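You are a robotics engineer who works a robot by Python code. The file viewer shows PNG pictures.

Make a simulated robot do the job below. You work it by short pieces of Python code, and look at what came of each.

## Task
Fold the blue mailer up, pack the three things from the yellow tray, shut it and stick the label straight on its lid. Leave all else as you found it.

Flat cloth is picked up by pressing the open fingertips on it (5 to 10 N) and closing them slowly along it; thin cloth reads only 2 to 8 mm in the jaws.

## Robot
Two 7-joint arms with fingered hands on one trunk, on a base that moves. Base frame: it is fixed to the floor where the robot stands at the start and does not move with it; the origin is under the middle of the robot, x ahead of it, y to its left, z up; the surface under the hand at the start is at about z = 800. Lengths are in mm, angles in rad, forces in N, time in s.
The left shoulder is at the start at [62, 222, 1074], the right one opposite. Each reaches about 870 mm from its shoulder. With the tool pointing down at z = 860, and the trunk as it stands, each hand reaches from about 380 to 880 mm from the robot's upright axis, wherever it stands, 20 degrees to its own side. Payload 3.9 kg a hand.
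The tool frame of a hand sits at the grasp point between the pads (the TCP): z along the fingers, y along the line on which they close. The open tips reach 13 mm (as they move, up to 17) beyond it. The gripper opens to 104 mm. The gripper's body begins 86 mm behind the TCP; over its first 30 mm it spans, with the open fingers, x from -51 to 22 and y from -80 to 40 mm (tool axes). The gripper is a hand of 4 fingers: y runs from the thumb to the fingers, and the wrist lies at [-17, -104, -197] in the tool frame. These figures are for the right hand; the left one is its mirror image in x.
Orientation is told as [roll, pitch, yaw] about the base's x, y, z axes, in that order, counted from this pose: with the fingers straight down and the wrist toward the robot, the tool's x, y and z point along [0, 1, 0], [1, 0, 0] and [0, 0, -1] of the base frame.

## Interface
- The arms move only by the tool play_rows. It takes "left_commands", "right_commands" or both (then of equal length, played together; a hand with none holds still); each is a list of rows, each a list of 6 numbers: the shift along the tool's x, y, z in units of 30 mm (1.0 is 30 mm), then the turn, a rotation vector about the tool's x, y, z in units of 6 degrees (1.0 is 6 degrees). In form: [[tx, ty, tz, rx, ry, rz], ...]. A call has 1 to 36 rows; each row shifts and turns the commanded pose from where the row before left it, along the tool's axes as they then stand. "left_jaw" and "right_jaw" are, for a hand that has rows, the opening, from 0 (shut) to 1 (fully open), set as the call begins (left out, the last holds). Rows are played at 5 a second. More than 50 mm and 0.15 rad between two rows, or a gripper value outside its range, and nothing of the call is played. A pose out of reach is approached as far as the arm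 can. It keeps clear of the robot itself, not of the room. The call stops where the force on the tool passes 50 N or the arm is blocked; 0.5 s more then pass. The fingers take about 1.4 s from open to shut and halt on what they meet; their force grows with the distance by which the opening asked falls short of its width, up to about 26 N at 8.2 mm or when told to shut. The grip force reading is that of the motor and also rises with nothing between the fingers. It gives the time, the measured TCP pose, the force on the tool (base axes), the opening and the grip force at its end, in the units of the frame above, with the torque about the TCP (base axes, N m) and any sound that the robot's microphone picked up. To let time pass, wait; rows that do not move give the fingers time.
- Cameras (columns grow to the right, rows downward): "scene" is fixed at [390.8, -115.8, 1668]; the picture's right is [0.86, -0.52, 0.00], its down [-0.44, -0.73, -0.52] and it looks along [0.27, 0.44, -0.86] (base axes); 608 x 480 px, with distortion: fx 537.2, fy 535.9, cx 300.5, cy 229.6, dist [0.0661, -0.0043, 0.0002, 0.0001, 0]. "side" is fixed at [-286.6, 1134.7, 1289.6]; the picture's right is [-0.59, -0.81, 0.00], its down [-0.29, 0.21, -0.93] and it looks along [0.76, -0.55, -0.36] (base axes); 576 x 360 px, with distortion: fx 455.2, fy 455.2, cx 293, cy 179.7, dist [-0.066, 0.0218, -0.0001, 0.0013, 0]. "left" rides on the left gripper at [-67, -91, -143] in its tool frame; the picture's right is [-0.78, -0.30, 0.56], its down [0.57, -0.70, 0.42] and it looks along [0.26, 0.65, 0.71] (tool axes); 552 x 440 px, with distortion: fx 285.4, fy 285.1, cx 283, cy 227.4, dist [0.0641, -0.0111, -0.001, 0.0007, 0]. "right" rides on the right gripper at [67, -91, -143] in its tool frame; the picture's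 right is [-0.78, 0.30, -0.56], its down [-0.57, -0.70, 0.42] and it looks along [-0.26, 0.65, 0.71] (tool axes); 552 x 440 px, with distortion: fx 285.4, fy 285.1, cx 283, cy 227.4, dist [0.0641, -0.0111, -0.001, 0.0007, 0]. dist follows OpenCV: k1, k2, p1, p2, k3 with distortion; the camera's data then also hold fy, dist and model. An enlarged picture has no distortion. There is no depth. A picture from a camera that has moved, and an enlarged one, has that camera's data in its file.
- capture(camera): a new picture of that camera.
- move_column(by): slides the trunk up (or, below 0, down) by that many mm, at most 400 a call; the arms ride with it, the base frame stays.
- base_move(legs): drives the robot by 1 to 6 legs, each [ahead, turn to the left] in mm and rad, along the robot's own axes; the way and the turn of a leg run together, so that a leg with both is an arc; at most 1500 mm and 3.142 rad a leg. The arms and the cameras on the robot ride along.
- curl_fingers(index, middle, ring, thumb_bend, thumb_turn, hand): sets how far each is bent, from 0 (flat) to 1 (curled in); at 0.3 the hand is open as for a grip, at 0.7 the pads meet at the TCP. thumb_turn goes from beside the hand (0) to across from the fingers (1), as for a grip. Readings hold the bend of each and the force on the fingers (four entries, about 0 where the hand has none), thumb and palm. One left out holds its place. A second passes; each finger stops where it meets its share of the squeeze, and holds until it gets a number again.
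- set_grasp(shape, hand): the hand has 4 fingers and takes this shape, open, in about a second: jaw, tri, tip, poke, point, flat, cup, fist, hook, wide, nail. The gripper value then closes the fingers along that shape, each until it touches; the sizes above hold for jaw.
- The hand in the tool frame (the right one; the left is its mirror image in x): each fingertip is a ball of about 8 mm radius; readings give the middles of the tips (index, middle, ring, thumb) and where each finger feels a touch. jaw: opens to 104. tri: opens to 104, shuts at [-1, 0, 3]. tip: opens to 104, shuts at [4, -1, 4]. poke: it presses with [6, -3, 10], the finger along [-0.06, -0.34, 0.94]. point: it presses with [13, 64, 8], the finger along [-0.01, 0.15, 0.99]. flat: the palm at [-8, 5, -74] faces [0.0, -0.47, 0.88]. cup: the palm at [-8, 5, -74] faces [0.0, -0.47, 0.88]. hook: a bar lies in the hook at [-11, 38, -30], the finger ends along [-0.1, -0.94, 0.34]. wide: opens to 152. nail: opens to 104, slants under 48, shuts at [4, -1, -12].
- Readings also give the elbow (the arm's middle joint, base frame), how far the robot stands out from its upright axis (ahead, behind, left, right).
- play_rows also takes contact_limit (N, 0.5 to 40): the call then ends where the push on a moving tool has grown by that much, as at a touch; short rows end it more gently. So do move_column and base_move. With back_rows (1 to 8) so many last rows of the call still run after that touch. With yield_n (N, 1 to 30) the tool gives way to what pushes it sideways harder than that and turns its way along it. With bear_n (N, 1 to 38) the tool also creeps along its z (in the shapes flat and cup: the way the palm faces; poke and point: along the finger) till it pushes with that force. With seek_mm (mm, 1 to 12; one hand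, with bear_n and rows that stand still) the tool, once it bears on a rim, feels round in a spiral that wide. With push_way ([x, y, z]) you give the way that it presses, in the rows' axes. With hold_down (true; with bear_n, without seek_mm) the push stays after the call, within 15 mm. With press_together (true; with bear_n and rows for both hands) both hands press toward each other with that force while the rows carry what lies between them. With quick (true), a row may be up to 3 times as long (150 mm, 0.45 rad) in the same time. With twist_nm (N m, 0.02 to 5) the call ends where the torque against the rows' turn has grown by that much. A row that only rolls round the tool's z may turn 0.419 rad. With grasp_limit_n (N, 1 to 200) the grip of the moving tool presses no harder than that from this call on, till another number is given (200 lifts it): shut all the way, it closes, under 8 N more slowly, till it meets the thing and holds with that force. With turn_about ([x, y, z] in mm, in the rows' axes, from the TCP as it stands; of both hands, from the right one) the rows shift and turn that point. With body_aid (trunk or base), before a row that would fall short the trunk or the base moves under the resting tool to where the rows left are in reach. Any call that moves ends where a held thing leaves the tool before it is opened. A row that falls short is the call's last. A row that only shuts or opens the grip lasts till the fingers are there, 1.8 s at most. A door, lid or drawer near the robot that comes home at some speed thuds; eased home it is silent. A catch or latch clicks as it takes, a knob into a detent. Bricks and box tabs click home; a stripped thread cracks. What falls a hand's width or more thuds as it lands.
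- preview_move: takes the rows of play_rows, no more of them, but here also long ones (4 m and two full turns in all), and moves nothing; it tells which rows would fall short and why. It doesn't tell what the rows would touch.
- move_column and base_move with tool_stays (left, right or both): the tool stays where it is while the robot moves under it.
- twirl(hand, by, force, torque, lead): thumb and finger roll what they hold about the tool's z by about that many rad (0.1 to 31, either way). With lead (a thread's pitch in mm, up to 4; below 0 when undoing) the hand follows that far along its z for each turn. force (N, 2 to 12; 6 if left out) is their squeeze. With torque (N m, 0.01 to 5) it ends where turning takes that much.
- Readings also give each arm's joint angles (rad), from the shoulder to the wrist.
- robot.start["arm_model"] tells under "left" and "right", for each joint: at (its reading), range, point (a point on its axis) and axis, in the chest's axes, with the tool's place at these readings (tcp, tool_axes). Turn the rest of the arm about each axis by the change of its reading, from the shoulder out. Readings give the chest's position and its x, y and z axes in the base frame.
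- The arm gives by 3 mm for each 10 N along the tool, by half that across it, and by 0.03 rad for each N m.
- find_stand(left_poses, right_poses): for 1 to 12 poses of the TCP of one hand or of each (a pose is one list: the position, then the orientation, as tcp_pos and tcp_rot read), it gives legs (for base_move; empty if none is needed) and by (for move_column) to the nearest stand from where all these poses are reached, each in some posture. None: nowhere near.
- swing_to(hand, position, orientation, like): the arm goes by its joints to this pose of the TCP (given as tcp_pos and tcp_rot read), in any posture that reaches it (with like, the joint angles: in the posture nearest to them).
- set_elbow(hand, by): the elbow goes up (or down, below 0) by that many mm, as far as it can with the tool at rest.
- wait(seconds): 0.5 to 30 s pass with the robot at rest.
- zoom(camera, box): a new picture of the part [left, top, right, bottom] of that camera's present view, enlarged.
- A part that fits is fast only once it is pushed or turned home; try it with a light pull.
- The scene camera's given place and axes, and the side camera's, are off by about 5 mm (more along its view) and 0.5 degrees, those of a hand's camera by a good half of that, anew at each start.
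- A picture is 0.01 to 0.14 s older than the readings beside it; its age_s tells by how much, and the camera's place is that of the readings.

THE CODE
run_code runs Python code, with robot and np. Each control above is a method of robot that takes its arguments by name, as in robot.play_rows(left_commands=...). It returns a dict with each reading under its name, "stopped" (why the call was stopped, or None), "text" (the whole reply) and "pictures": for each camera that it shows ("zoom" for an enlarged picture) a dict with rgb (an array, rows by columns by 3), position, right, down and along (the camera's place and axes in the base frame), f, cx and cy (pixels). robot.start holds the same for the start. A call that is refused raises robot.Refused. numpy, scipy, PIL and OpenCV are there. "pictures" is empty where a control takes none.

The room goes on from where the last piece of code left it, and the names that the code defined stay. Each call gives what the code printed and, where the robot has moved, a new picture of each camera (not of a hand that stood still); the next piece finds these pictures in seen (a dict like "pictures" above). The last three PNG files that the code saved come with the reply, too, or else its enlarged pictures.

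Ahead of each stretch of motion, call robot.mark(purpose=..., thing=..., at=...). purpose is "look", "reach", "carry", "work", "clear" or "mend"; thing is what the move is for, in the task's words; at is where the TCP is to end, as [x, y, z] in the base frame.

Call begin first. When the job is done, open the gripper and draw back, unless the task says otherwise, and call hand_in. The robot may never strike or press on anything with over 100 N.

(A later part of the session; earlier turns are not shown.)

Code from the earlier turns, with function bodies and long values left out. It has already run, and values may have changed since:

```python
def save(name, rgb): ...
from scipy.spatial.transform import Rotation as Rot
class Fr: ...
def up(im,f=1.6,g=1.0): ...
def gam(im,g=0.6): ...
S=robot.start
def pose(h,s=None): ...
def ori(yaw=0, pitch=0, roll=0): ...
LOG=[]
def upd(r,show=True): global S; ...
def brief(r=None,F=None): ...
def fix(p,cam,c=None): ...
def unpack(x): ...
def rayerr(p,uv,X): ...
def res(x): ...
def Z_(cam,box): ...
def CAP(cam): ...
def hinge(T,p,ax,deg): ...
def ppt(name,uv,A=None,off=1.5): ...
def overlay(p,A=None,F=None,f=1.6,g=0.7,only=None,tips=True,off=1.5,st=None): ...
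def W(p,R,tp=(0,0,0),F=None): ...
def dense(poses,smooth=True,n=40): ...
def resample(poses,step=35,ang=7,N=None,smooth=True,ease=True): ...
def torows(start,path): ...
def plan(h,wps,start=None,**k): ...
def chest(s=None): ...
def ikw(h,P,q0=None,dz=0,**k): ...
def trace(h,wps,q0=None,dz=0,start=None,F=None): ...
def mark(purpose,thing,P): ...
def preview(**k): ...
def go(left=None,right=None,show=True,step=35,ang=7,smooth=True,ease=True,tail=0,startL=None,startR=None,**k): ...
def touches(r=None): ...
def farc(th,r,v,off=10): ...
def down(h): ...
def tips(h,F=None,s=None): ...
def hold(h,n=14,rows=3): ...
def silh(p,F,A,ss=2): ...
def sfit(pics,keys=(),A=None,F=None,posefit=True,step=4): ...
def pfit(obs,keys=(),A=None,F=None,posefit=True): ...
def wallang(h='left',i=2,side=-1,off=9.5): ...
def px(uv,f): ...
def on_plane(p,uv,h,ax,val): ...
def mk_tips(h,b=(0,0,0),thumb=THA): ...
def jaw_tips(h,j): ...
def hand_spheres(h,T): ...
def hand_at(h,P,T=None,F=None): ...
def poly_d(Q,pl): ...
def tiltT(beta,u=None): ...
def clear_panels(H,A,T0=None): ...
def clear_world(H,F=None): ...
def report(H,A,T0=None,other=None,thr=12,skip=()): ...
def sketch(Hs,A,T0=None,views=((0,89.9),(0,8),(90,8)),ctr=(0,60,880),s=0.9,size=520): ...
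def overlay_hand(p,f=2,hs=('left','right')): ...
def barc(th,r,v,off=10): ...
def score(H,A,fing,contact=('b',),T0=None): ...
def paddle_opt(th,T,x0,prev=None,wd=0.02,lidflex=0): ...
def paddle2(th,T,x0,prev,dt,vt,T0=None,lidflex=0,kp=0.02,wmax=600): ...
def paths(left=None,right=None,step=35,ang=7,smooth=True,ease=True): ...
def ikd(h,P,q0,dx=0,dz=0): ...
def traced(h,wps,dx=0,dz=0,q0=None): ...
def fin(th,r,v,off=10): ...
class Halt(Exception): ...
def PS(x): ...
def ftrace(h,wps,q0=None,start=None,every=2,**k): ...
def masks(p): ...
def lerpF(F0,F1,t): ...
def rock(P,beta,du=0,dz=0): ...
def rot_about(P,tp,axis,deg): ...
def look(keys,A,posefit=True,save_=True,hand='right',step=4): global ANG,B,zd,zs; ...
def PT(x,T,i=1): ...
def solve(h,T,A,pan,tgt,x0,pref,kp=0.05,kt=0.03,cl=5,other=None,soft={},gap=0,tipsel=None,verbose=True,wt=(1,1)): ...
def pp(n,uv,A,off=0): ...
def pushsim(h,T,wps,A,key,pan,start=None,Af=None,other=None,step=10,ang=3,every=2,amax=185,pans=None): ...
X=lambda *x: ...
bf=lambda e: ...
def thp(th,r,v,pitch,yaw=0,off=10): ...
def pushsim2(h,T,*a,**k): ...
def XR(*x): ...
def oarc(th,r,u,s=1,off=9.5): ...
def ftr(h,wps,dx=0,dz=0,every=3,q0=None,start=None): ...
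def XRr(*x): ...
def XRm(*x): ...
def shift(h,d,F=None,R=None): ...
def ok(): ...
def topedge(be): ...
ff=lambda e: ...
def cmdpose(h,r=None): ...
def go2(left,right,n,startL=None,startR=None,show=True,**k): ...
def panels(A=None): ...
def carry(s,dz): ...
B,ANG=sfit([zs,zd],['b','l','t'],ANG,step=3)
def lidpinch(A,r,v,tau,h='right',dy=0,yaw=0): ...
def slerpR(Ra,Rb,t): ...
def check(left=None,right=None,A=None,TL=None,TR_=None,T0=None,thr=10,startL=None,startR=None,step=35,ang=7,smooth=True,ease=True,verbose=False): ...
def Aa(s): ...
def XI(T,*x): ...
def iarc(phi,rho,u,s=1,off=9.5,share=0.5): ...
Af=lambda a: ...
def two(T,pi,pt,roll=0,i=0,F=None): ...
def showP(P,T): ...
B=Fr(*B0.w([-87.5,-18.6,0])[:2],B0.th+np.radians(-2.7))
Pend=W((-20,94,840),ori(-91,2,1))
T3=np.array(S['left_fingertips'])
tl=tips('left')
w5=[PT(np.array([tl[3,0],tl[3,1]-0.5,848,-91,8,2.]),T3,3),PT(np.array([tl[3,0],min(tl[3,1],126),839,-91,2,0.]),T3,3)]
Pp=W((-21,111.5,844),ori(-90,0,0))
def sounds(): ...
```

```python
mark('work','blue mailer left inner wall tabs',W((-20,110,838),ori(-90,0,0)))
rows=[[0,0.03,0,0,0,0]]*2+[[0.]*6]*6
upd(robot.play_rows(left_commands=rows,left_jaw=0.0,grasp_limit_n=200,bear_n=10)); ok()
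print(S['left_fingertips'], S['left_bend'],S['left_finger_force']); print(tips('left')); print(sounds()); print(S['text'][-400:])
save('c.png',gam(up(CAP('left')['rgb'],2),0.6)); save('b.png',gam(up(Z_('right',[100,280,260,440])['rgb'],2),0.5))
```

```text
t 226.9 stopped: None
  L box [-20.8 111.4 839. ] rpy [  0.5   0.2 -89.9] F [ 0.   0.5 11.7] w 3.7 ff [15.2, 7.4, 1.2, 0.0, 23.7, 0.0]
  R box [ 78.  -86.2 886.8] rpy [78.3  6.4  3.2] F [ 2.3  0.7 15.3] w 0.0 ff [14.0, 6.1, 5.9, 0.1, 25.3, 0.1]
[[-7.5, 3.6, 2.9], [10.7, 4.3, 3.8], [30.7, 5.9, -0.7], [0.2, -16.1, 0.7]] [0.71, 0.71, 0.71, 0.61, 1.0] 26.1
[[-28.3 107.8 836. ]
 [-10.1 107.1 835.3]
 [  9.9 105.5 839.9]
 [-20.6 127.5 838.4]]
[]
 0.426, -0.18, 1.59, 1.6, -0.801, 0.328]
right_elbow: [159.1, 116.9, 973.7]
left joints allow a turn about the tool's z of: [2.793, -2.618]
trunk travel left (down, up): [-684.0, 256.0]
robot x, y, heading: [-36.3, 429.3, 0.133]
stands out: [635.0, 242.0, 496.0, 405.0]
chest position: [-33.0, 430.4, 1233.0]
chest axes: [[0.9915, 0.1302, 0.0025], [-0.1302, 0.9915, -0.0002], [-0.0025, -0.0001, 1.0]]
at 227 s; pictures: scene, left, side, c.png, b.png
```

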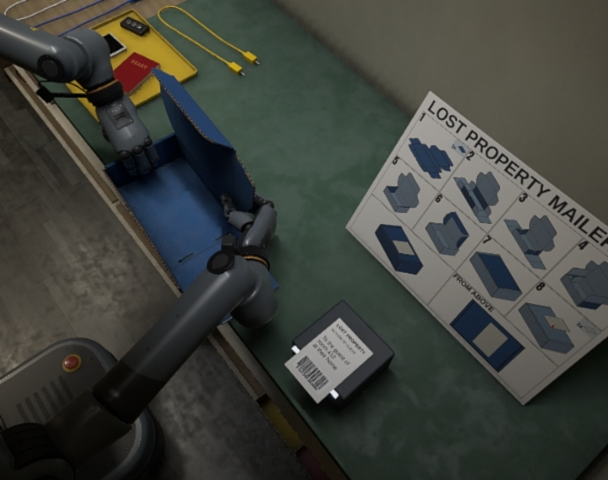

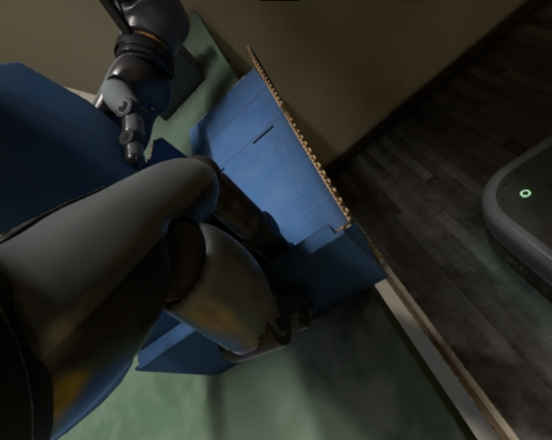

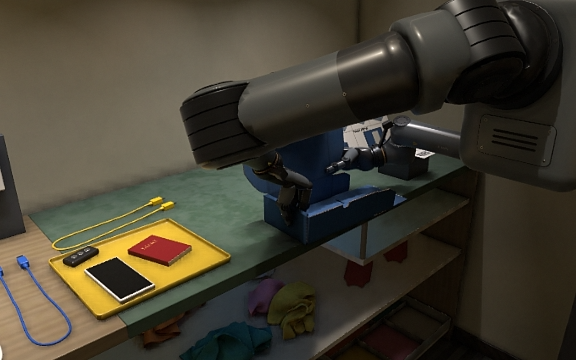

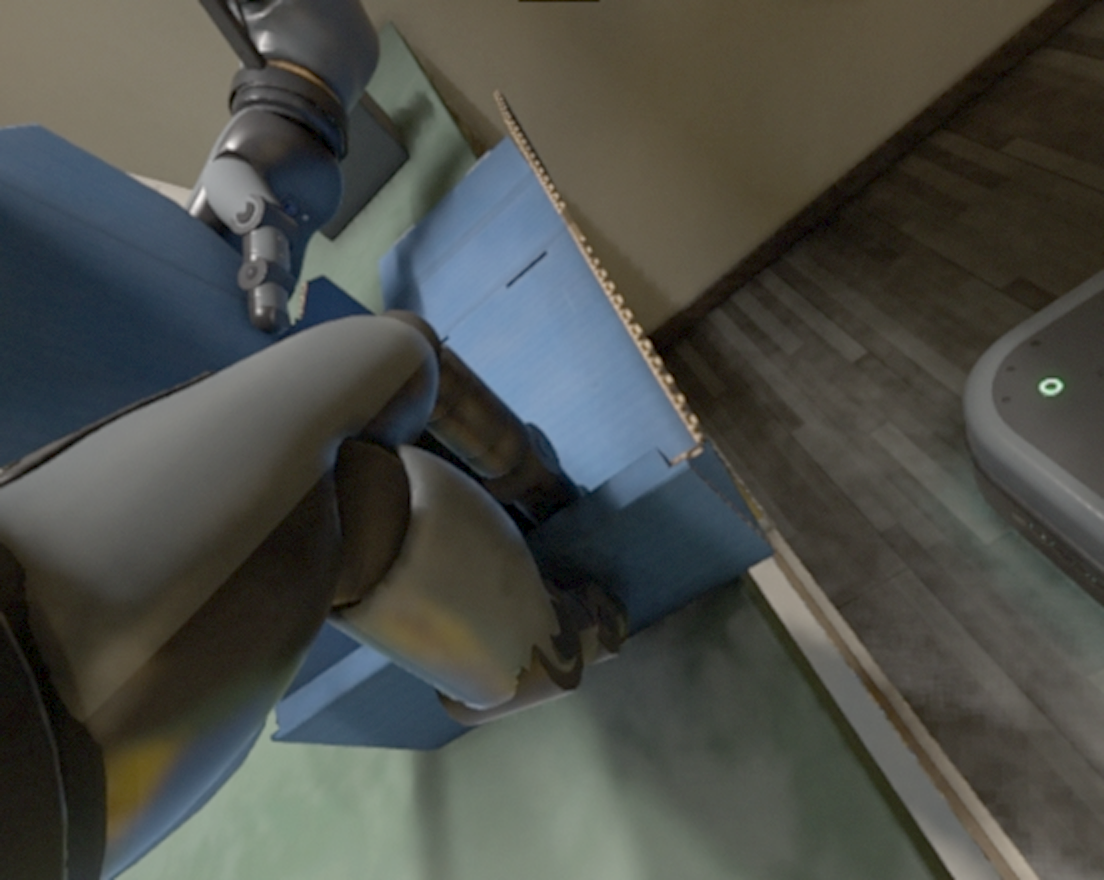

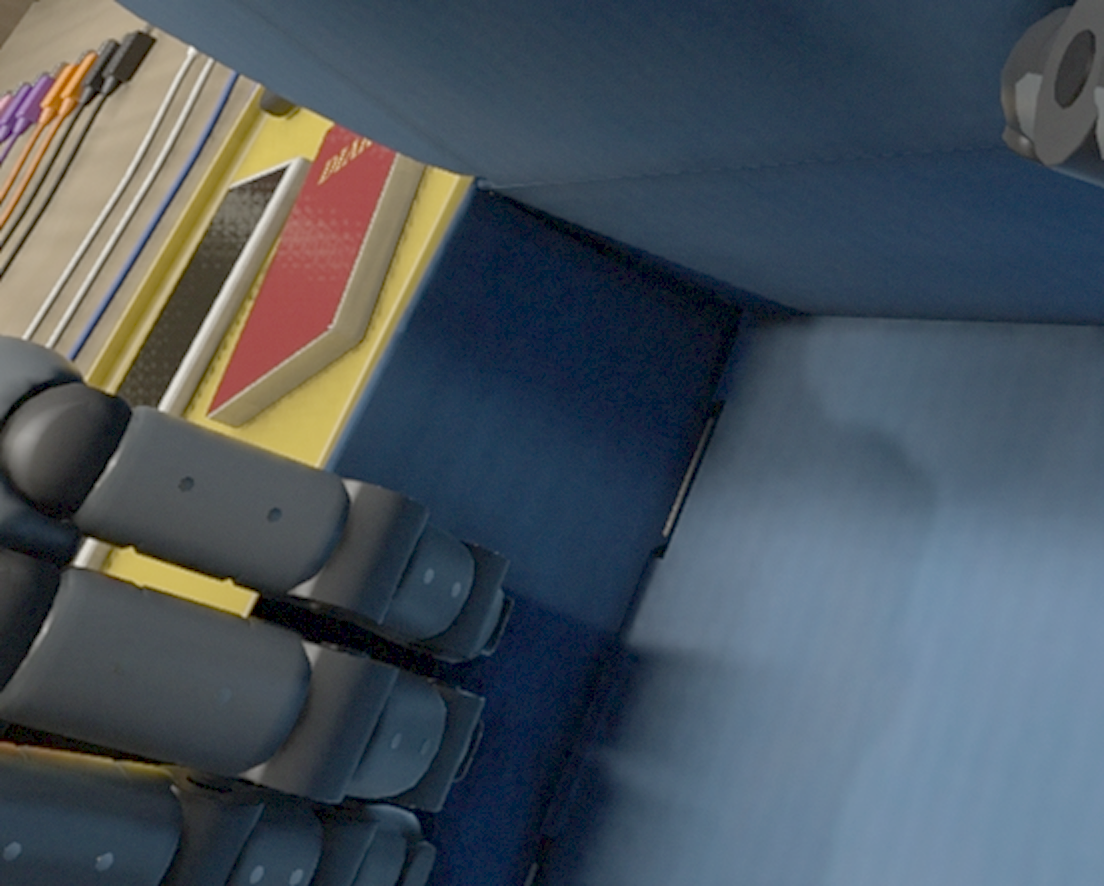

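```python
for r in LOG[-4:]: print([k for k in r if not k.startswith(('left','right'))])
print(S['text'])
z=Z_('right',[180,325,235,380]); save('a.png',gam(up(z['rgb'],1.6),0.4))
z=Z_('left',[300,195,392,270]); save('b.png',gam(up(z['rgb'],1.6),0.5))
z=Z_('scene',[95,140,196,220]); save('c.png',gam(up(z['rgb'],1.6),0.45))
```

```text
['stopped', 'text', 'time_s', 'trunk travel left (down, up)', 'robot x, y, heading', 'stands out', 'chest position', 'chest axes', 'pictures']
['stopped', 'text', 'time_s', 'trunk travel left (down, up)', 'robot x, y, heading', 'stands out', 'chest position', 'chest axes', 'pictures']
['stopped', 'text', 'time_s', 'trunk travel left (down, up)', 'robot x, y, heading', 'stands out', 'chest position', 'chest axes', 'pictures']
['stopped', 'text', 'time_s', 'trunk travel left (down, up)', 'robot x, y, heading', 'stands out', 'chest position', 'chest axes', 'pictures']
time_s: 226.9
left_tcp_pos: [445.8, 594.6, 839.0]
left_tcp_rot: [0.008, 0.004, -1.47]
left_wrist_force: [0.0, 0.5, 11.7]
left_mean force: [0.51, -1.57, 9.82]
left_moment: [0.01, 0.02, 0.01]
left_grip_width: 3.7
left_finger_force: 26.1
left_shape: jaw
left_bend: [0.71, 0.71, 0.71, 0.61, 1.0]
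left_finger forces: [15.2, 7.4, 1.2, 0.0, 23.7, 0.0]
left_fingertips: [[-7.5, 3.6, 2.9], [10.7, 4.3, 3.8], [30.7, 5.9, -0.7], [0.2, -16.1, 0.7]]
left_touch: [[-6.9, -1.0, 4.2], [10.7, -1.0, 4.5], [30.1, -0.5, -1.0], [0.6, -9.9, 1.4]]
left_joint angles: [0.86, 1.031, -1.189, 1.85, 1.684, -0.838, -0.84]
left_elbow: [179.6, 890.6, 1153.2]
right_tcp_pos: [563.8, 407.9, 886.8]
right_tcp_rot: [1.366, 0.112, 0.155]
right_wrist_force: [2.2, 0.9, 15.3]
right_mean force: [2.22, 1.51, 15.52]
right_still pressing with: 16
right_moment: [0.1, -0.13, -0.05]
right_grip_width: 0.0
right_finger_force: 26.3
right_shape: jaw
right_bend: [0.71, 0.71, 0.71, 0.7, 1.0]
right_finger forces: [14.0, 6.1, 5.9, 0.1, 25.3, 0.1]
right_fingertips: [[6.5, 5.8, 2.6], [-10.7, 6.0, 2.9], [-30.1, 6.2, 0.3], [0.0, -7.8, 2.0]]
right_touch: [[7.9, 1.1, 3.9], [-11.2, -0.6, 4.9], [-30.7, 1.7, 0.6], [-0.2, -2.5, 1.6]]
right_joint angles: [0.148, 0.426, -0.18, 1.59, 1.6, -0.801, 0.328]
right_elbow: [159.1, 116.9, 973.7]
left joints allow a turn about the tool's z of: [2.793, -2.618]
trunk travel left (down, up): [-684.0, 256.0]
robot x, y, heading: [-36.3, 429.3, 0.133]
stands out: [635.0, 242.0, 496.0, 405.0]
chest position: [-33.0, 430.4, 1233.0]
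chest axes: [[0.9915, 0.1302, 0.0025], [-0.1302, 0.9915, -0.0002], [-0.0025, -0.0001, 1.0]]
at 227 s; pictures: a.png, b.png, c.png
```

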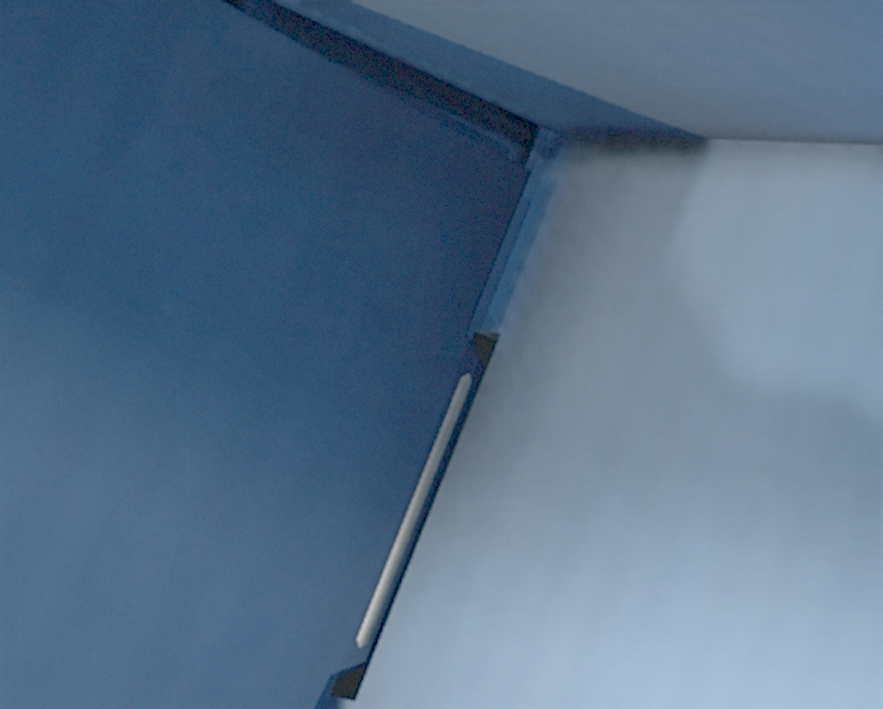

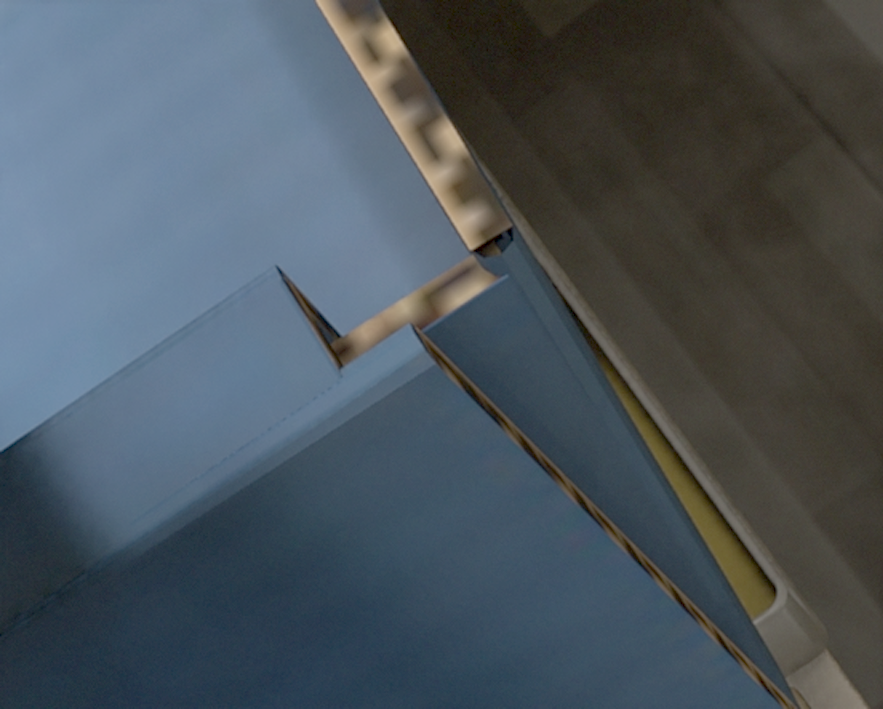

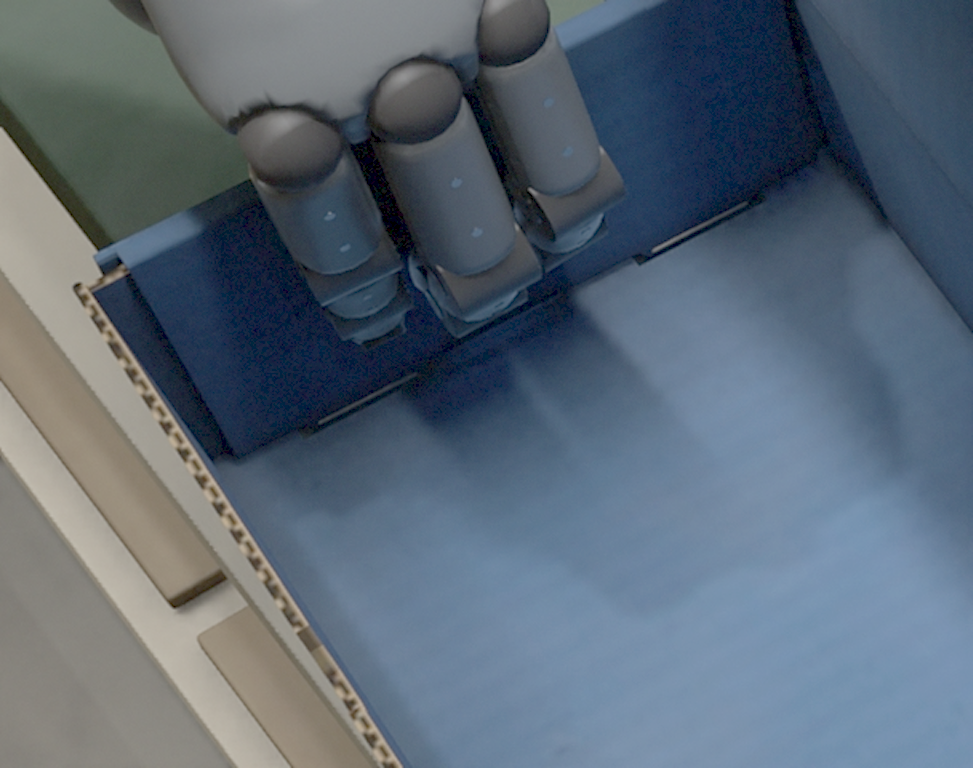

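```python
pc,Rc=cmdpose('left')
cw=np.array([0,-6,2.])
P1_=(None,B.R@ori(-90,-12,0)); P1_=(pc+Rc@cw-P1_[1]@cw,P1_[1])
rows=[[0.]*6]*1+torows((pc,Rc),resample([(pc,Rc),P1_],N=5,ease=False))+[[0.]*6]*2
mark('work','blue mailer left inner wall tabs',P1_)
upd(robot.play_rows(left_commands=rows,bear_n=24,push_way=down('left'))); ok()
print(S['left_fingertips'], S['left_bend'],S['left_finger_force']); print(tips('left')); print([k for k in S if not k.startswith(('left','right'))],sounds())
z=Z_('right',[180,325,235,380]); save('a.png',gam(up(z['rgb'],1.6),0.4))
z=Z_('left',[300,180,400,280]); save('b.png',gam(up(z['rgb'],1.6),0.5))
z=Z_('scene',[95,140,196,220]); save('c.png',gam(up(z['rgb'],1.6),0.45))
```

```text
t 228.7 stopped: None
  L box [-21.3 108.6 837.7] rpy [  0.2  11.3 -89.8] F [-3.4  0.5 24. ] w 3.3 ff [17.4, 9.3, 0.3, 0.0, 27.2, 0.0]
  R box [ 76.9 -84.5 886.4] rpy [78.4  6.4  3.2] F [ 4.1  1.3 14.9] w 0.0 ff [13.8, 7.5, 5.8, 0.0, 24.2, 0.0]
[[-7.2, 2.2, 3.2], [10.9, 2.8, 1.7], [30.5, 4.0, -2.6], [-0.3, -18.0, 1.4]] [0.71, 0.72, 0.71, 0.6, 1.0] 26.0
[[-28.5 107.1 834.1]
 [-10.4 106.2 835.5]
 [  9.2 104.2 839.6]
 [-21.6 126.5 839.8]]
['stopped', 'text', 'time_s', 'trunk travel left (down, up)', 'robot x, y, heading', 'stands out', 'chest position', 'chest axes', 'pictures'] []
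at 229 s; pictures: scene, left, side, a.png, b.png, c.png
```

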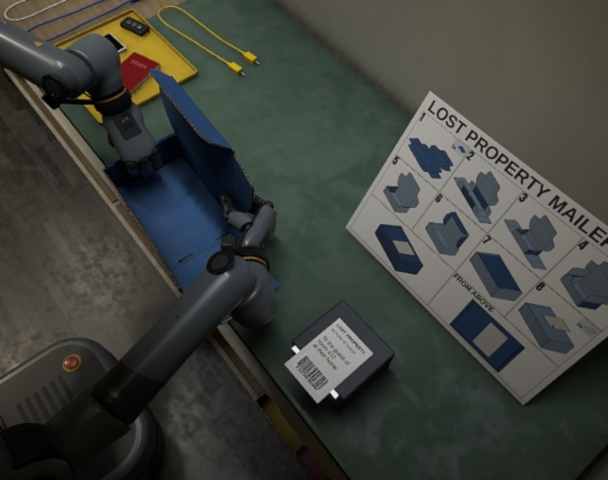

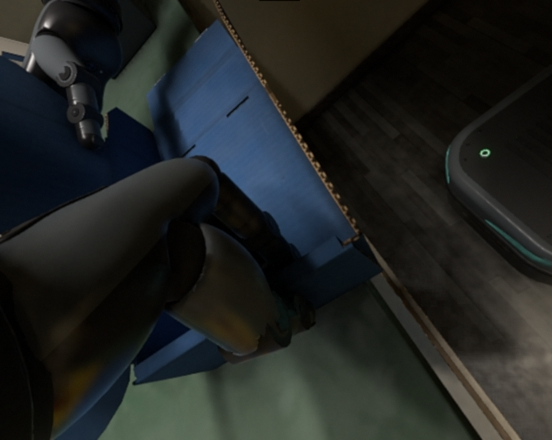

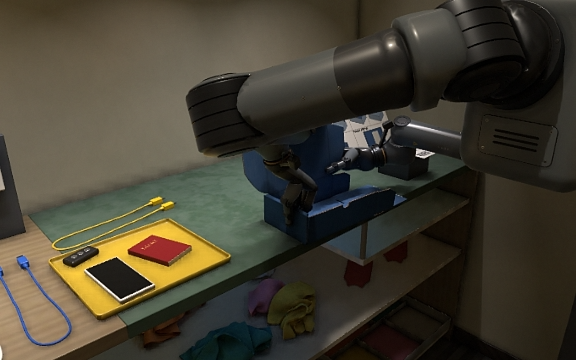

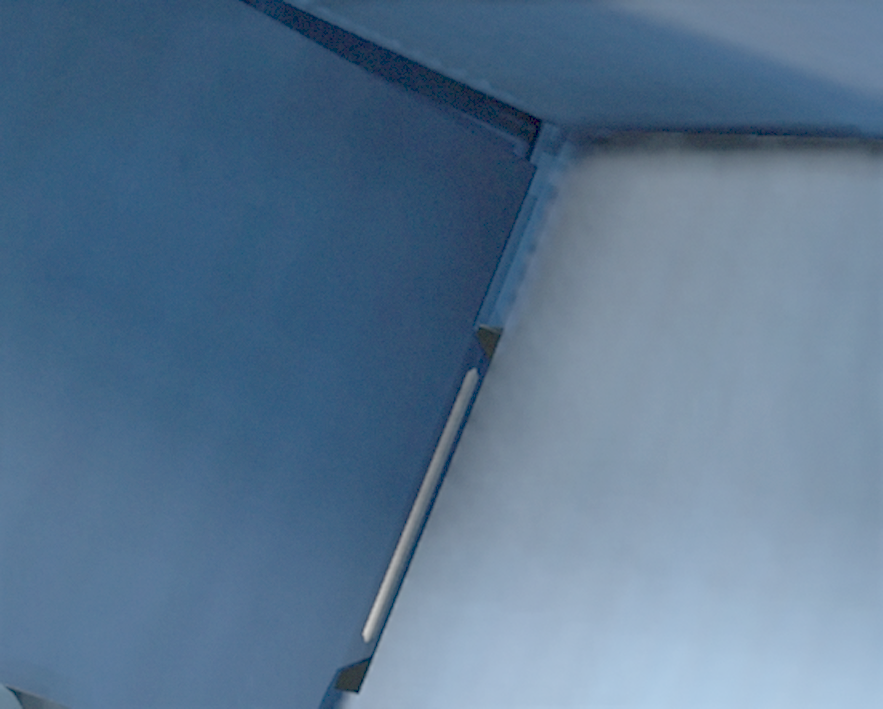

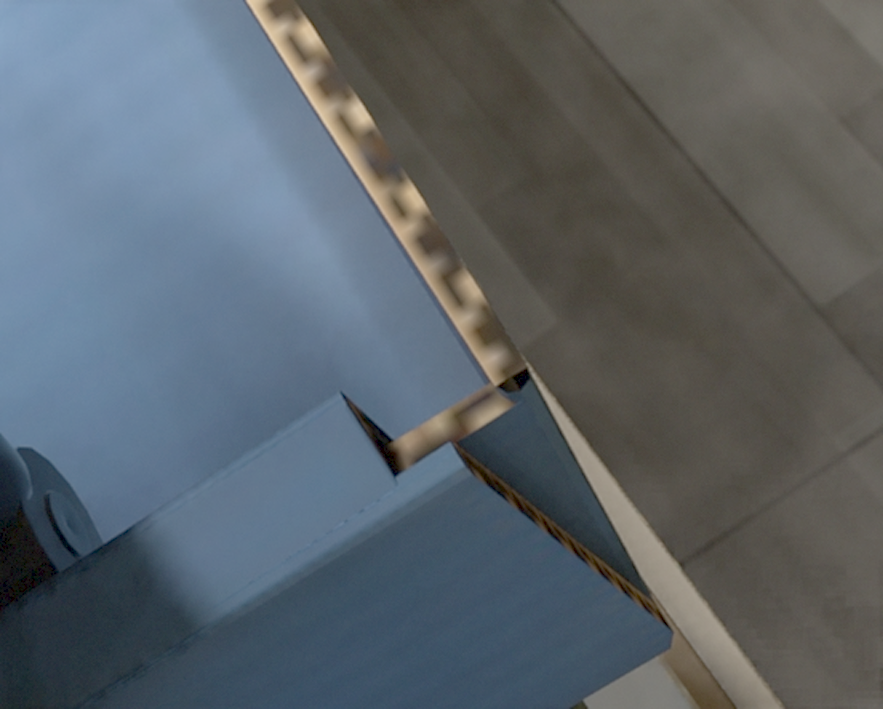

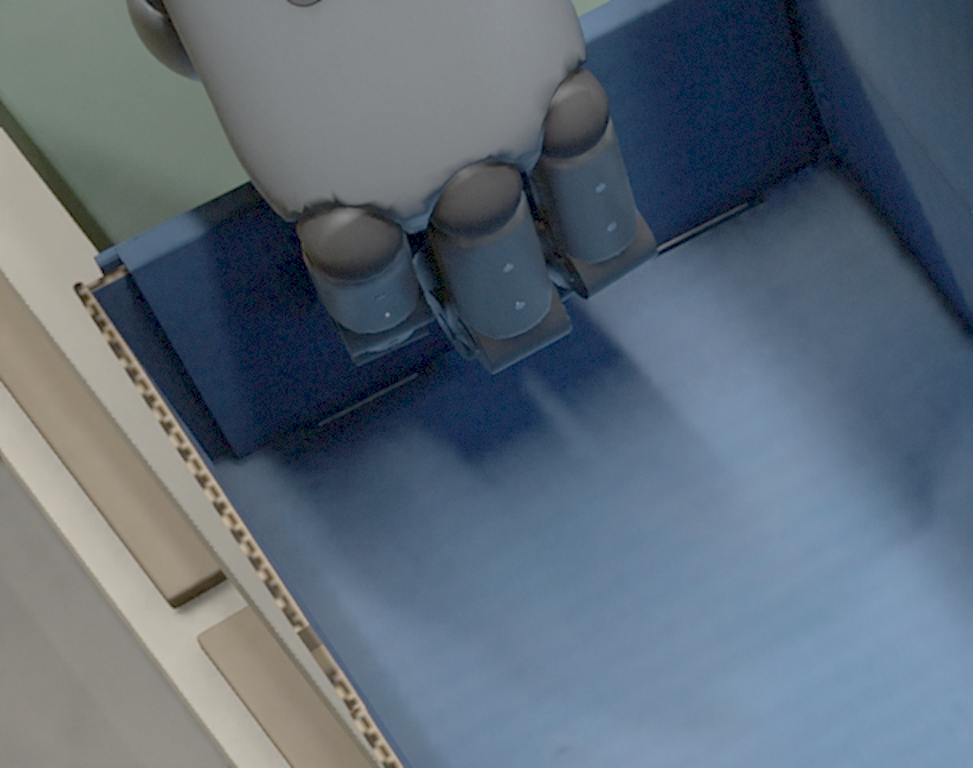

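```python
ANG.update(oL=90,rL=80,iL=100,f=83,b=87.6,l=-4)
look(['f','b','l'],ANG,save_=False)
print(tips('left'),tips('right'))
def rotabout(P,c,axis,deg,d=(0,0,0)):
    Q=Rot.from_rotvec(np.radians(deg)*(B.R@np.array(axis,float))).as_matrix(); cw=B.w(c)
    return cw+Q@(P[0]-cw)+B.R@np.array(d,float), Q@P[1]
Pm=pose('right'); cr=(73.3+68*np.cos(np.radians(ANG['b'])),0,869.4)
r1=[rotabout(Pm,cr,(0,1,0),a) for a in(8,17,26)]
TR0=np.array(S['right_fingertips'])
for w in r1: showP(w,TR0)
check(right=r1,A=lambda s:dict(ANG,l=-4-26*s),thr=5,step=6,ang=5,ease=False)
go(right=r1,dry=True,step=6,ang=5)
TR5=jaw_tips('right',0.45); TRc=jaw_tips('right',0.0)
r2=[rotabout(Pm,cr,(0,1,0),16,(-2,-35,8)),rotabout(Pm,cr,(0,1,0),8,(-4,-85,30)),W((30,-185,945),ori(0,0,66))]
check(right=r2,A=dict(ANG,l=-10),TR_=TR5,startR=r1[-1],thr=8,step=15)
r3=[W((-60,-120,950),ori(-8,0,62)),W((-125,-10,905),ori(-22,0,62)),PT(np.array([-112,62,860,-35,0,64.]),TRc,0)]
check(right=r3,A=dict(ANG,l=-10),TR_=TRc,startR=r2[-1],thr=12,step=25)
r4=[PT(np.array([-83,66,858,-35,0,64.]),TRc,0)]
showP(r4[0],TRc); check(right=r4,A=dict(ANG,l=-10,f=90),TR_=TRc,startR=r3[-1],thr=12,step=10)
go(right=r1+r2+r3+r4,dry=True,step=35,ang=8)
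```

```text
pose in B0 [-86.3 -13.5] -4.21 deg {'f': np.float64(84.6), 'b': np.float64(87.8), 'l': np.float64(-4.4)} cost 1159 -> 406
[[-31.4 101.9 834.1]
 [-13.3 101.5 835.5]
 [  6.3 100.1 839.6]
 [-25.1 121.6 839.8]] [[ 84.7 -82.6 891.6]
 [ 83.3 -85.9 874.7]
 [ 82.3 -92.8 856.3]
 [ 70.7 -85.7 886.7]]
[79. 14.  5.] [[88.0, -83.0, 890.0], [84.0, -86.0, 874.0], [80.0, -93.0, 856.0], [73.0, -86.0, 887.0]]
[80. 23.  5.] [[91.0, -83.0, 888.0], [85.0, -86.0, 872.0], [78.0, -93.0, 855.0], [76.0, -86.0, 887.0]]
[81. 32.  5.] [[94.0, -83.0, 885.0], [85.0, -86.0, 871.0], [76.0, -93.0, 855.0], [79.0, -86.0, 887.0]]
0 L:  | R: b[ringT -4 midT -0 ring3 1 mid3 4] l[idxT -3 thT -3 midT -3 th3 -1] dR[th3 3 th2 4]
1 L:  | R: b[ringT -5 midT -0 ring3 -0 mid3 4] l[idxT -3 thT -3 midT -3 th3 -1] dR[th3 3 th2 4]
2 L:  | R: b[ringT -6 ring3 -1 midT -0 mid3 4] l[idxT -3 thT -3 midT -3 th3 -1] dR[th3 3 th2 4]
3 L:  | R: b[ringT -7 ring3 -3 midT -0 mid3 4] l[idxT -3 thT -3 midT -3 th3 -1] ebR[palm 4] dR[th3 3 th2 4]
4 L:  | R: b[ringT -8 ring3 -4 midT -0 mid3 4] l[idxT -3 thT -3 midT -3 th3 -1] ebR[palm 4] dR[th3 3 th2 4]
5 L:  | R: b[ringT -9 ring3 -5 midT -0 ring2 3] l[idxT -3 thT -3 midT -3 th3 -1] ebR[palm 3 ring3 4] dR[th3 2 th2 4]
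6 rows
every row is in reach
right fingertips at the last pose, as now bent (base frame): [[577.0, 413.0, 876.0], [567.0, 408.0, 861.0], [559.0, 401.0, 845.0], [562.0, 408.0, 878.0]]
0 L:  | R: ebR[palm 6] dR[th1 1]
7 L:  | R: dR[idxT 8]
8 L:  | R: dR[idxT 6]
12 rows
15 rows
[ 64.   0. -35.] [[-83.0, 66.0, 858.0], [-88.0, 60.0, 842.0], [-94.0, 50.0, 826.0], [-99.0, 72.0, 852.0]]
2 L:  | R: f[idx2 5 mid1 5 mid2 5 idx3 6]
3 L:  | R: f[idx2 -2 mid1 -1 mid2 -1 idx3 -0] other:idx1[idx2 33 idx3 33 idxT 35]
4 L:  | R: f[idx2 -5 mid1 -4 mid2 -4 idx3 -3] other:idx1[idx2 30 idx3 30 idxT 32]
5 rows
every row is in reach
right fingertips at the last pose, as now bent (base frame): [[386.0, 547.0, 850.0], [382.0, 540.0, 834.0], [377.0, 529.0, 818.0], [372.0, 550.0, 844.0]]
at 229 s; pictures: scene, side, 477_zoom.png, 478_zoom.png
```

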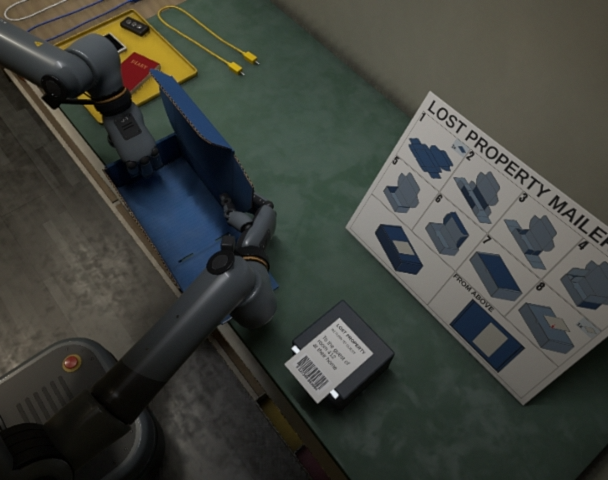

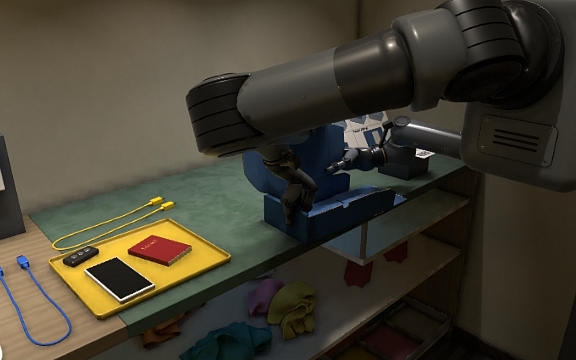

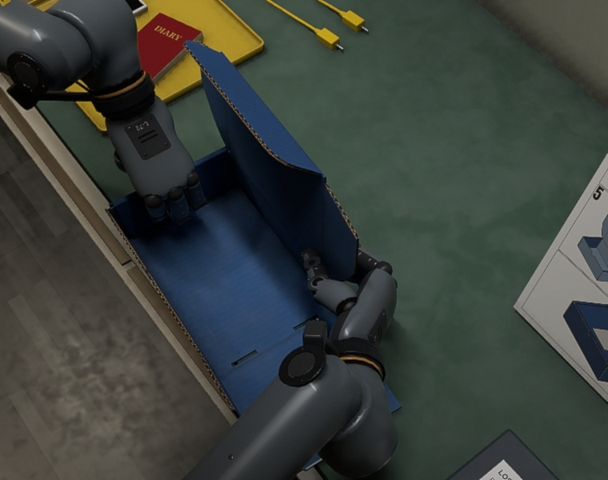

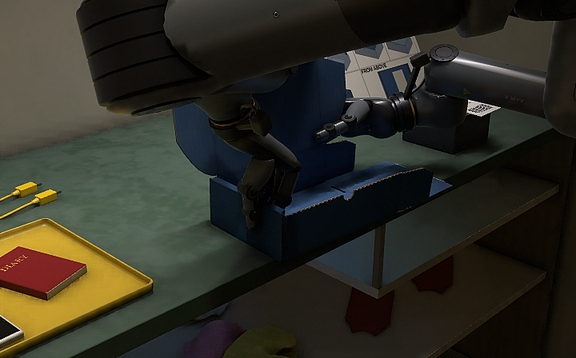

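```python
for o in [(20,50,15),(35,55,0),(0,45,30)]:
    r3=[W((-55,-130,950),ori(o[0]*0.3,o[1]*0.3,50)),W((-130,-30,895),ori(o[0]*0.8,o[1]*0.8,o[2]+10)),PT(np.array([-108,66,858,*o],float),TR5,0)]
    r4=[PT(np.array([-82,66,858,*o],float),TR5,0)]
    print(o); check(right=r3,A=dict(ANG,l=-8),TR_=TR5,startR=r2[-1],thr=12,step=25)
    showP(r4[0],TR5); print(report(hand_at('right',r4[0],TR5),dict(ANG,l=-8,f=90),other=hand_at('left',pose('left')),thr=12))
    go(right=r1+r2+r3+r4,dry=True,step=35,ang=8)
```

```text
(20, 50, 15)
11 L:  | R: f[ringT 7 ring3 11]
12 L:  | R: f[ringT 0 ring3 3 midT 9 mid3 10]
13 L:  | R: f[ring3 -1 ringT 0 ring2 0 mid3 7]
14 L:  | R: f[ring2 -1 ring3 -1 ringT 0 mid2 6]
15 rows
[ 15. -50.  20.] [[-82.0, 66.0, 858.0], [-71.0, 49.0, 854.0], [-62.0, 29.0, 853.0], [-116.0, 44.0, 809.0]]
f[mid3 -8 midT -8 mid2 -7 ring2 -3] other:idx1[mid2 22 mid3 24 midT 26 idxT 31]
every row is in reach
right fingertips at the last pose, as now bent (base frame): [[375.0, 537.0, 831.0], [385.0, 523.0, 828.0], [395.0, 506.0, 828.0], [370.0, 527.0, 820.0]]
(35, 55, 0)
13 L:  | R: f[ringT 2 ring3 7 midT 11]
14 L:  | R: f[ringT -2 ring3 -1 ring2 6 mid3 8]
15 L:  | R: f[ringT -2 ring3 -2 ring2 1 mid3 7]
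16 rows
[  0. -55.  35.] [[-82.0, 66.0, 858.0], [-70.0, 50.0, 858.0], [-60.0, 30.0, 860.0], [-107.0, 37.0, 807.0]]
f[mid3 -9 midT -6 mid2 -4 idxT -1] other:idx1[mid2 22 mid3 23 midT 24 ring2 29]
every row is in reach
right fingertips at the last pose, as now bent (base frame): [[379.0, 535.0, 830.0], [390.0, 521.0, 830.0], [401.0, 505.0, 832.0], [376.0, 524.0, 819.0]]
(0, 45, 30)
11 L:  | R: f[ringT 10]
12 L:  | R: f[ringT 6 ring3 6 ring2 12]
13 L:  | R: f[ring3 6 ringT 7 ring2 7 mid3 11]
14 L:  | R: f[ring2 5 ring3 6 ringT 8 mid2 8]
15 L:  | R: f[ring2 6 ring3 6 mid2 8 ringT 8]
16 rows
[ 30. -45.  -0.] [[-82.0, 66.0, 858.0], [-75.0, 49.0, 851.0], [-69.0, 28.0, 845.0], [-124.0, 57.0, 811.0]]
f[ring2 -11 mid3 -10 mid2 -10 midT -8] other:idx1[mid2 27 mid3 28 idx2 30 midT 30]
every row is in reach
right fingertips at the last pose, as now bent (base frame): [[371.0, 543.0, 832.0], [379.0, 527.0, 826.0], [386.0, 510.0, 822.0], [364.0, 535.0, 820.0]]
at 229 s; pictures: scene, side
```

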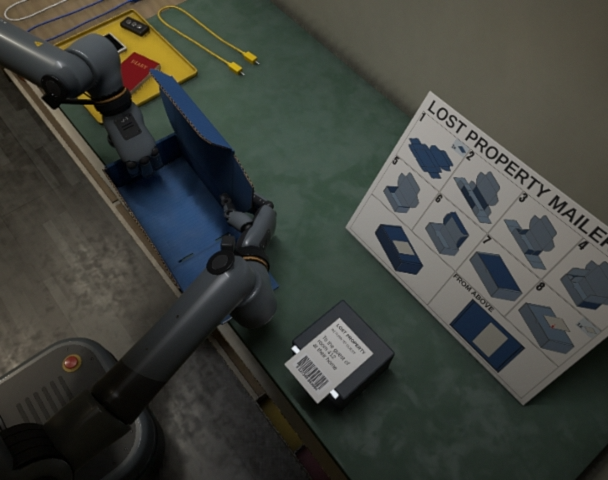

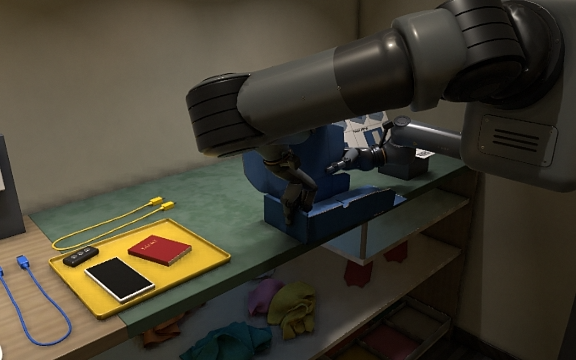

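```python
for o in [(-45,0,70),(-40,15,60),(-30,25,50),(-50,10,65),(-35,20,60)]:
    P=PT(np.array([-84,72,859,*o],float),TR5,0); showP(P,TR5)
    print('  ',o,report(hand_at('right',P,TR5),dict(ANG,l=-8,f=88),other=hand_at('left',pose('left')),thr=12), np.round(B.R.T@P[1][:,2],2))
    r=robot.preview_move(right_commands=torows(pose('right'),resample([pose('right')]+r1+r2+[W((-60,-110,950),ori(o[0]*0.4,0,62)),P],step=40,ang=9))); print(r['text'].split('\n')[0][:200])
```

```text
[ 70.   0. -45.] [[-84.0, 72.0, 859.0], [-89.0, 67.0, 840.0], [-96.0, 60.0, 821.0], [-132.0, 113.0, 851.0]]
   (-45, 0, 70) f[idxT -1 idx3 -1 idx2 -0 mid2 1] other:idx1[idxT 32 idx3 33 idx2 34] [ 0.66  0.66 -0.34]
every row is in reach
[ 60. -15. -40.] [[-84.0, 72.0, 859.0], [-87.0, 62.0, 842.0], [-92.0, 48.0, 825.0], [-133.0, 105.0, 836.0]]
   (-40, 15, 60) f[mid2 -1 idx2 -1 idx3 -1 idxT -1] other:idx1[idx3 32 idxT 32 idx2 33] [ 0.66  0.58 -0.48]
every row is in reach
[ 50. -25. -30.] [[-84.0, 72.0, 859.0], [-85.0, 58.0, 845.0], [-87.0, 40.0, 832.0], [-135.0, 93.0, 827.0]]
   (-30, 25, 50) f[mid2 -5 mid3 -3 idx3 -2 idx2 -2] other:idx1[idx2 31 idx3 31 idxT 32 mid2 35] [ 0.62  0.53 -0.58]
every row is in reach
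[ 65. -10. -50.] [[-84.0, 72.0, 859.0], [-88.0, 64.0, 841.0], [-95.0, 54.0, 823.0], [-127.0, 115.0, 840.0]]
   (-50, 10, 65) f[idxT -1 idx3 -0 idx2 1 mid2 3] other:idx1[idxT 32 idx3 33 idx2 35] [ 0.74  0.53 -0.42]
every row is in reach
[ 60. -20. -35.] [[-84.0, 72.0, 859.0], [-85.0, 61.0, 842.0], [-88.0, 46.0, 826.0], [-134.0, 100.0, 831.0]]
   (-35, 20, 60) f[mid2 -4 mid3 -3 idx2 -1 idx3 -1] other:idx1[idx3 32 idx2 32 idxT 32 mid2 36] [ 0.64  0.61 -0.47]
every row is in reach
at 229 s; pictures: scene, side
```

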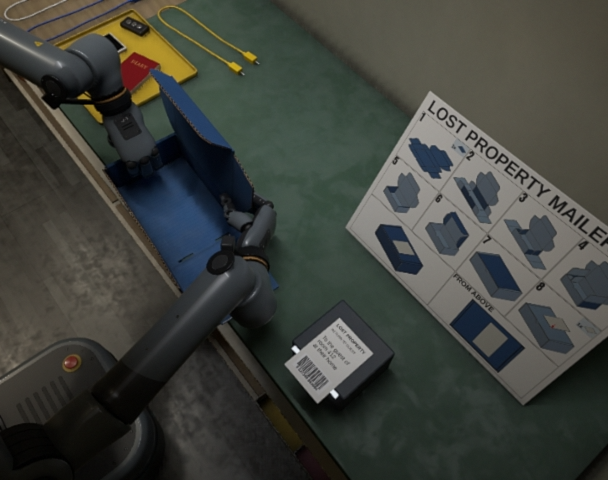

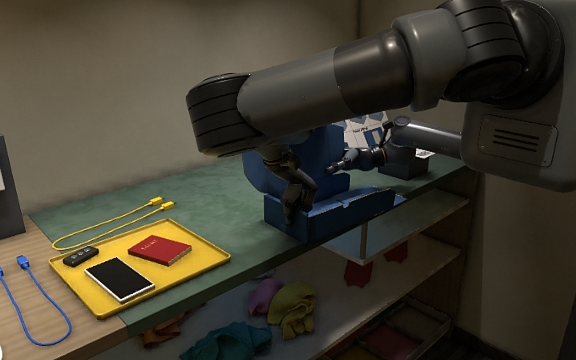

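```python
mark('work','blue mailer lid',r1[-1])
go(right=r1,step=6,ang=5,startR=cmdpose('right')); ok()
print(tips('right'), sounds())
Pm2=pose('right')
r2=[rotabout(Pm2,cr,(0,1,0),-2,(0,-3,1)),rotabout(Pm2,cr,(0,1,0),-10,(-2,-35,8)),rotabout(Pm2,cr,(0,1,0),-18,(-4,-88,30)),W((25,-190,945),ori(-3,3,66))]
oF=(-40,15,60)
r3=[W((-65,-115,950),ori(-16,6,62)),W((-135,0,895),ori(-33,13,60)),PT(np.array([-106,72,859,*oF],float),TR5,0)]
check(right=r2+r3,A=dict(ANG,l=-10),TR_=TR5,thr=8,step=30)
mark('clear','blue mailer lid',r2[-1])
go2(None,r2[:3],[3,3,2],right_jaw=0.45); ok()
print(tips('right'))
look(['f','b','l'],dict(ANG,l=-10))
```

```text
t 230.6 stopped: None
  L box [-24.2 103.5 837.6] rpy [  0.1  11.3 -88.4] F [-4.4 -0.3 24.7] w 3.3 ff [17.3, 9.4, 0.2, 0.0, 27.3, 0.0]
  R box [ 87.4 -88.5 884.9] rpy [80.  31.2  4.9] F [ 7.2  1.6 12.5] w 0.0 ff [10.7, 3.6, 21.7, 0.1, 26.7, 0.0]
[[ 94.4 -83.1 887.3]
 [ 85.3 -88.2 873.1]
 [ 81.5 -93.8 854.5]
 [ 77.7 -87.2 887.6]] []
0 L:  | R: dR[th1 2]
20 rows
t 234.6 stopped: None
  L box [-24.  103.2 837.2] rpy [  0.1  11.6 -88.3] F [-4.7  0.1 25.1] w 3.6 ff [17.0, 9.2, 0.1, 0.1, 27.3, 0.1]
  R box [  77.  -175.6  909.4] rpy [78.5 15.1  4.6] F [ 0.7  0.2 -0.2] w 47.3 ff [0.1, 0.0, 0.0, 0.1, 0.0, 0.0]
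[[ 108.3 -166.7  909.9]
 [ 102.6 -172.3  890.1]
 [  99.2 -179.2  870.4]
 [  45.4 -176.1  917.4]]
pose in B0 [-85.8 -14.1] -4.99 deg {'f': np.float64(85.0), 'b': np.float64(88.7), 'l': np.float64(-6.0)} cost 3462 -> 465
at 235 s; pictures: scene, right, side, a.png, b.png, c.png
```

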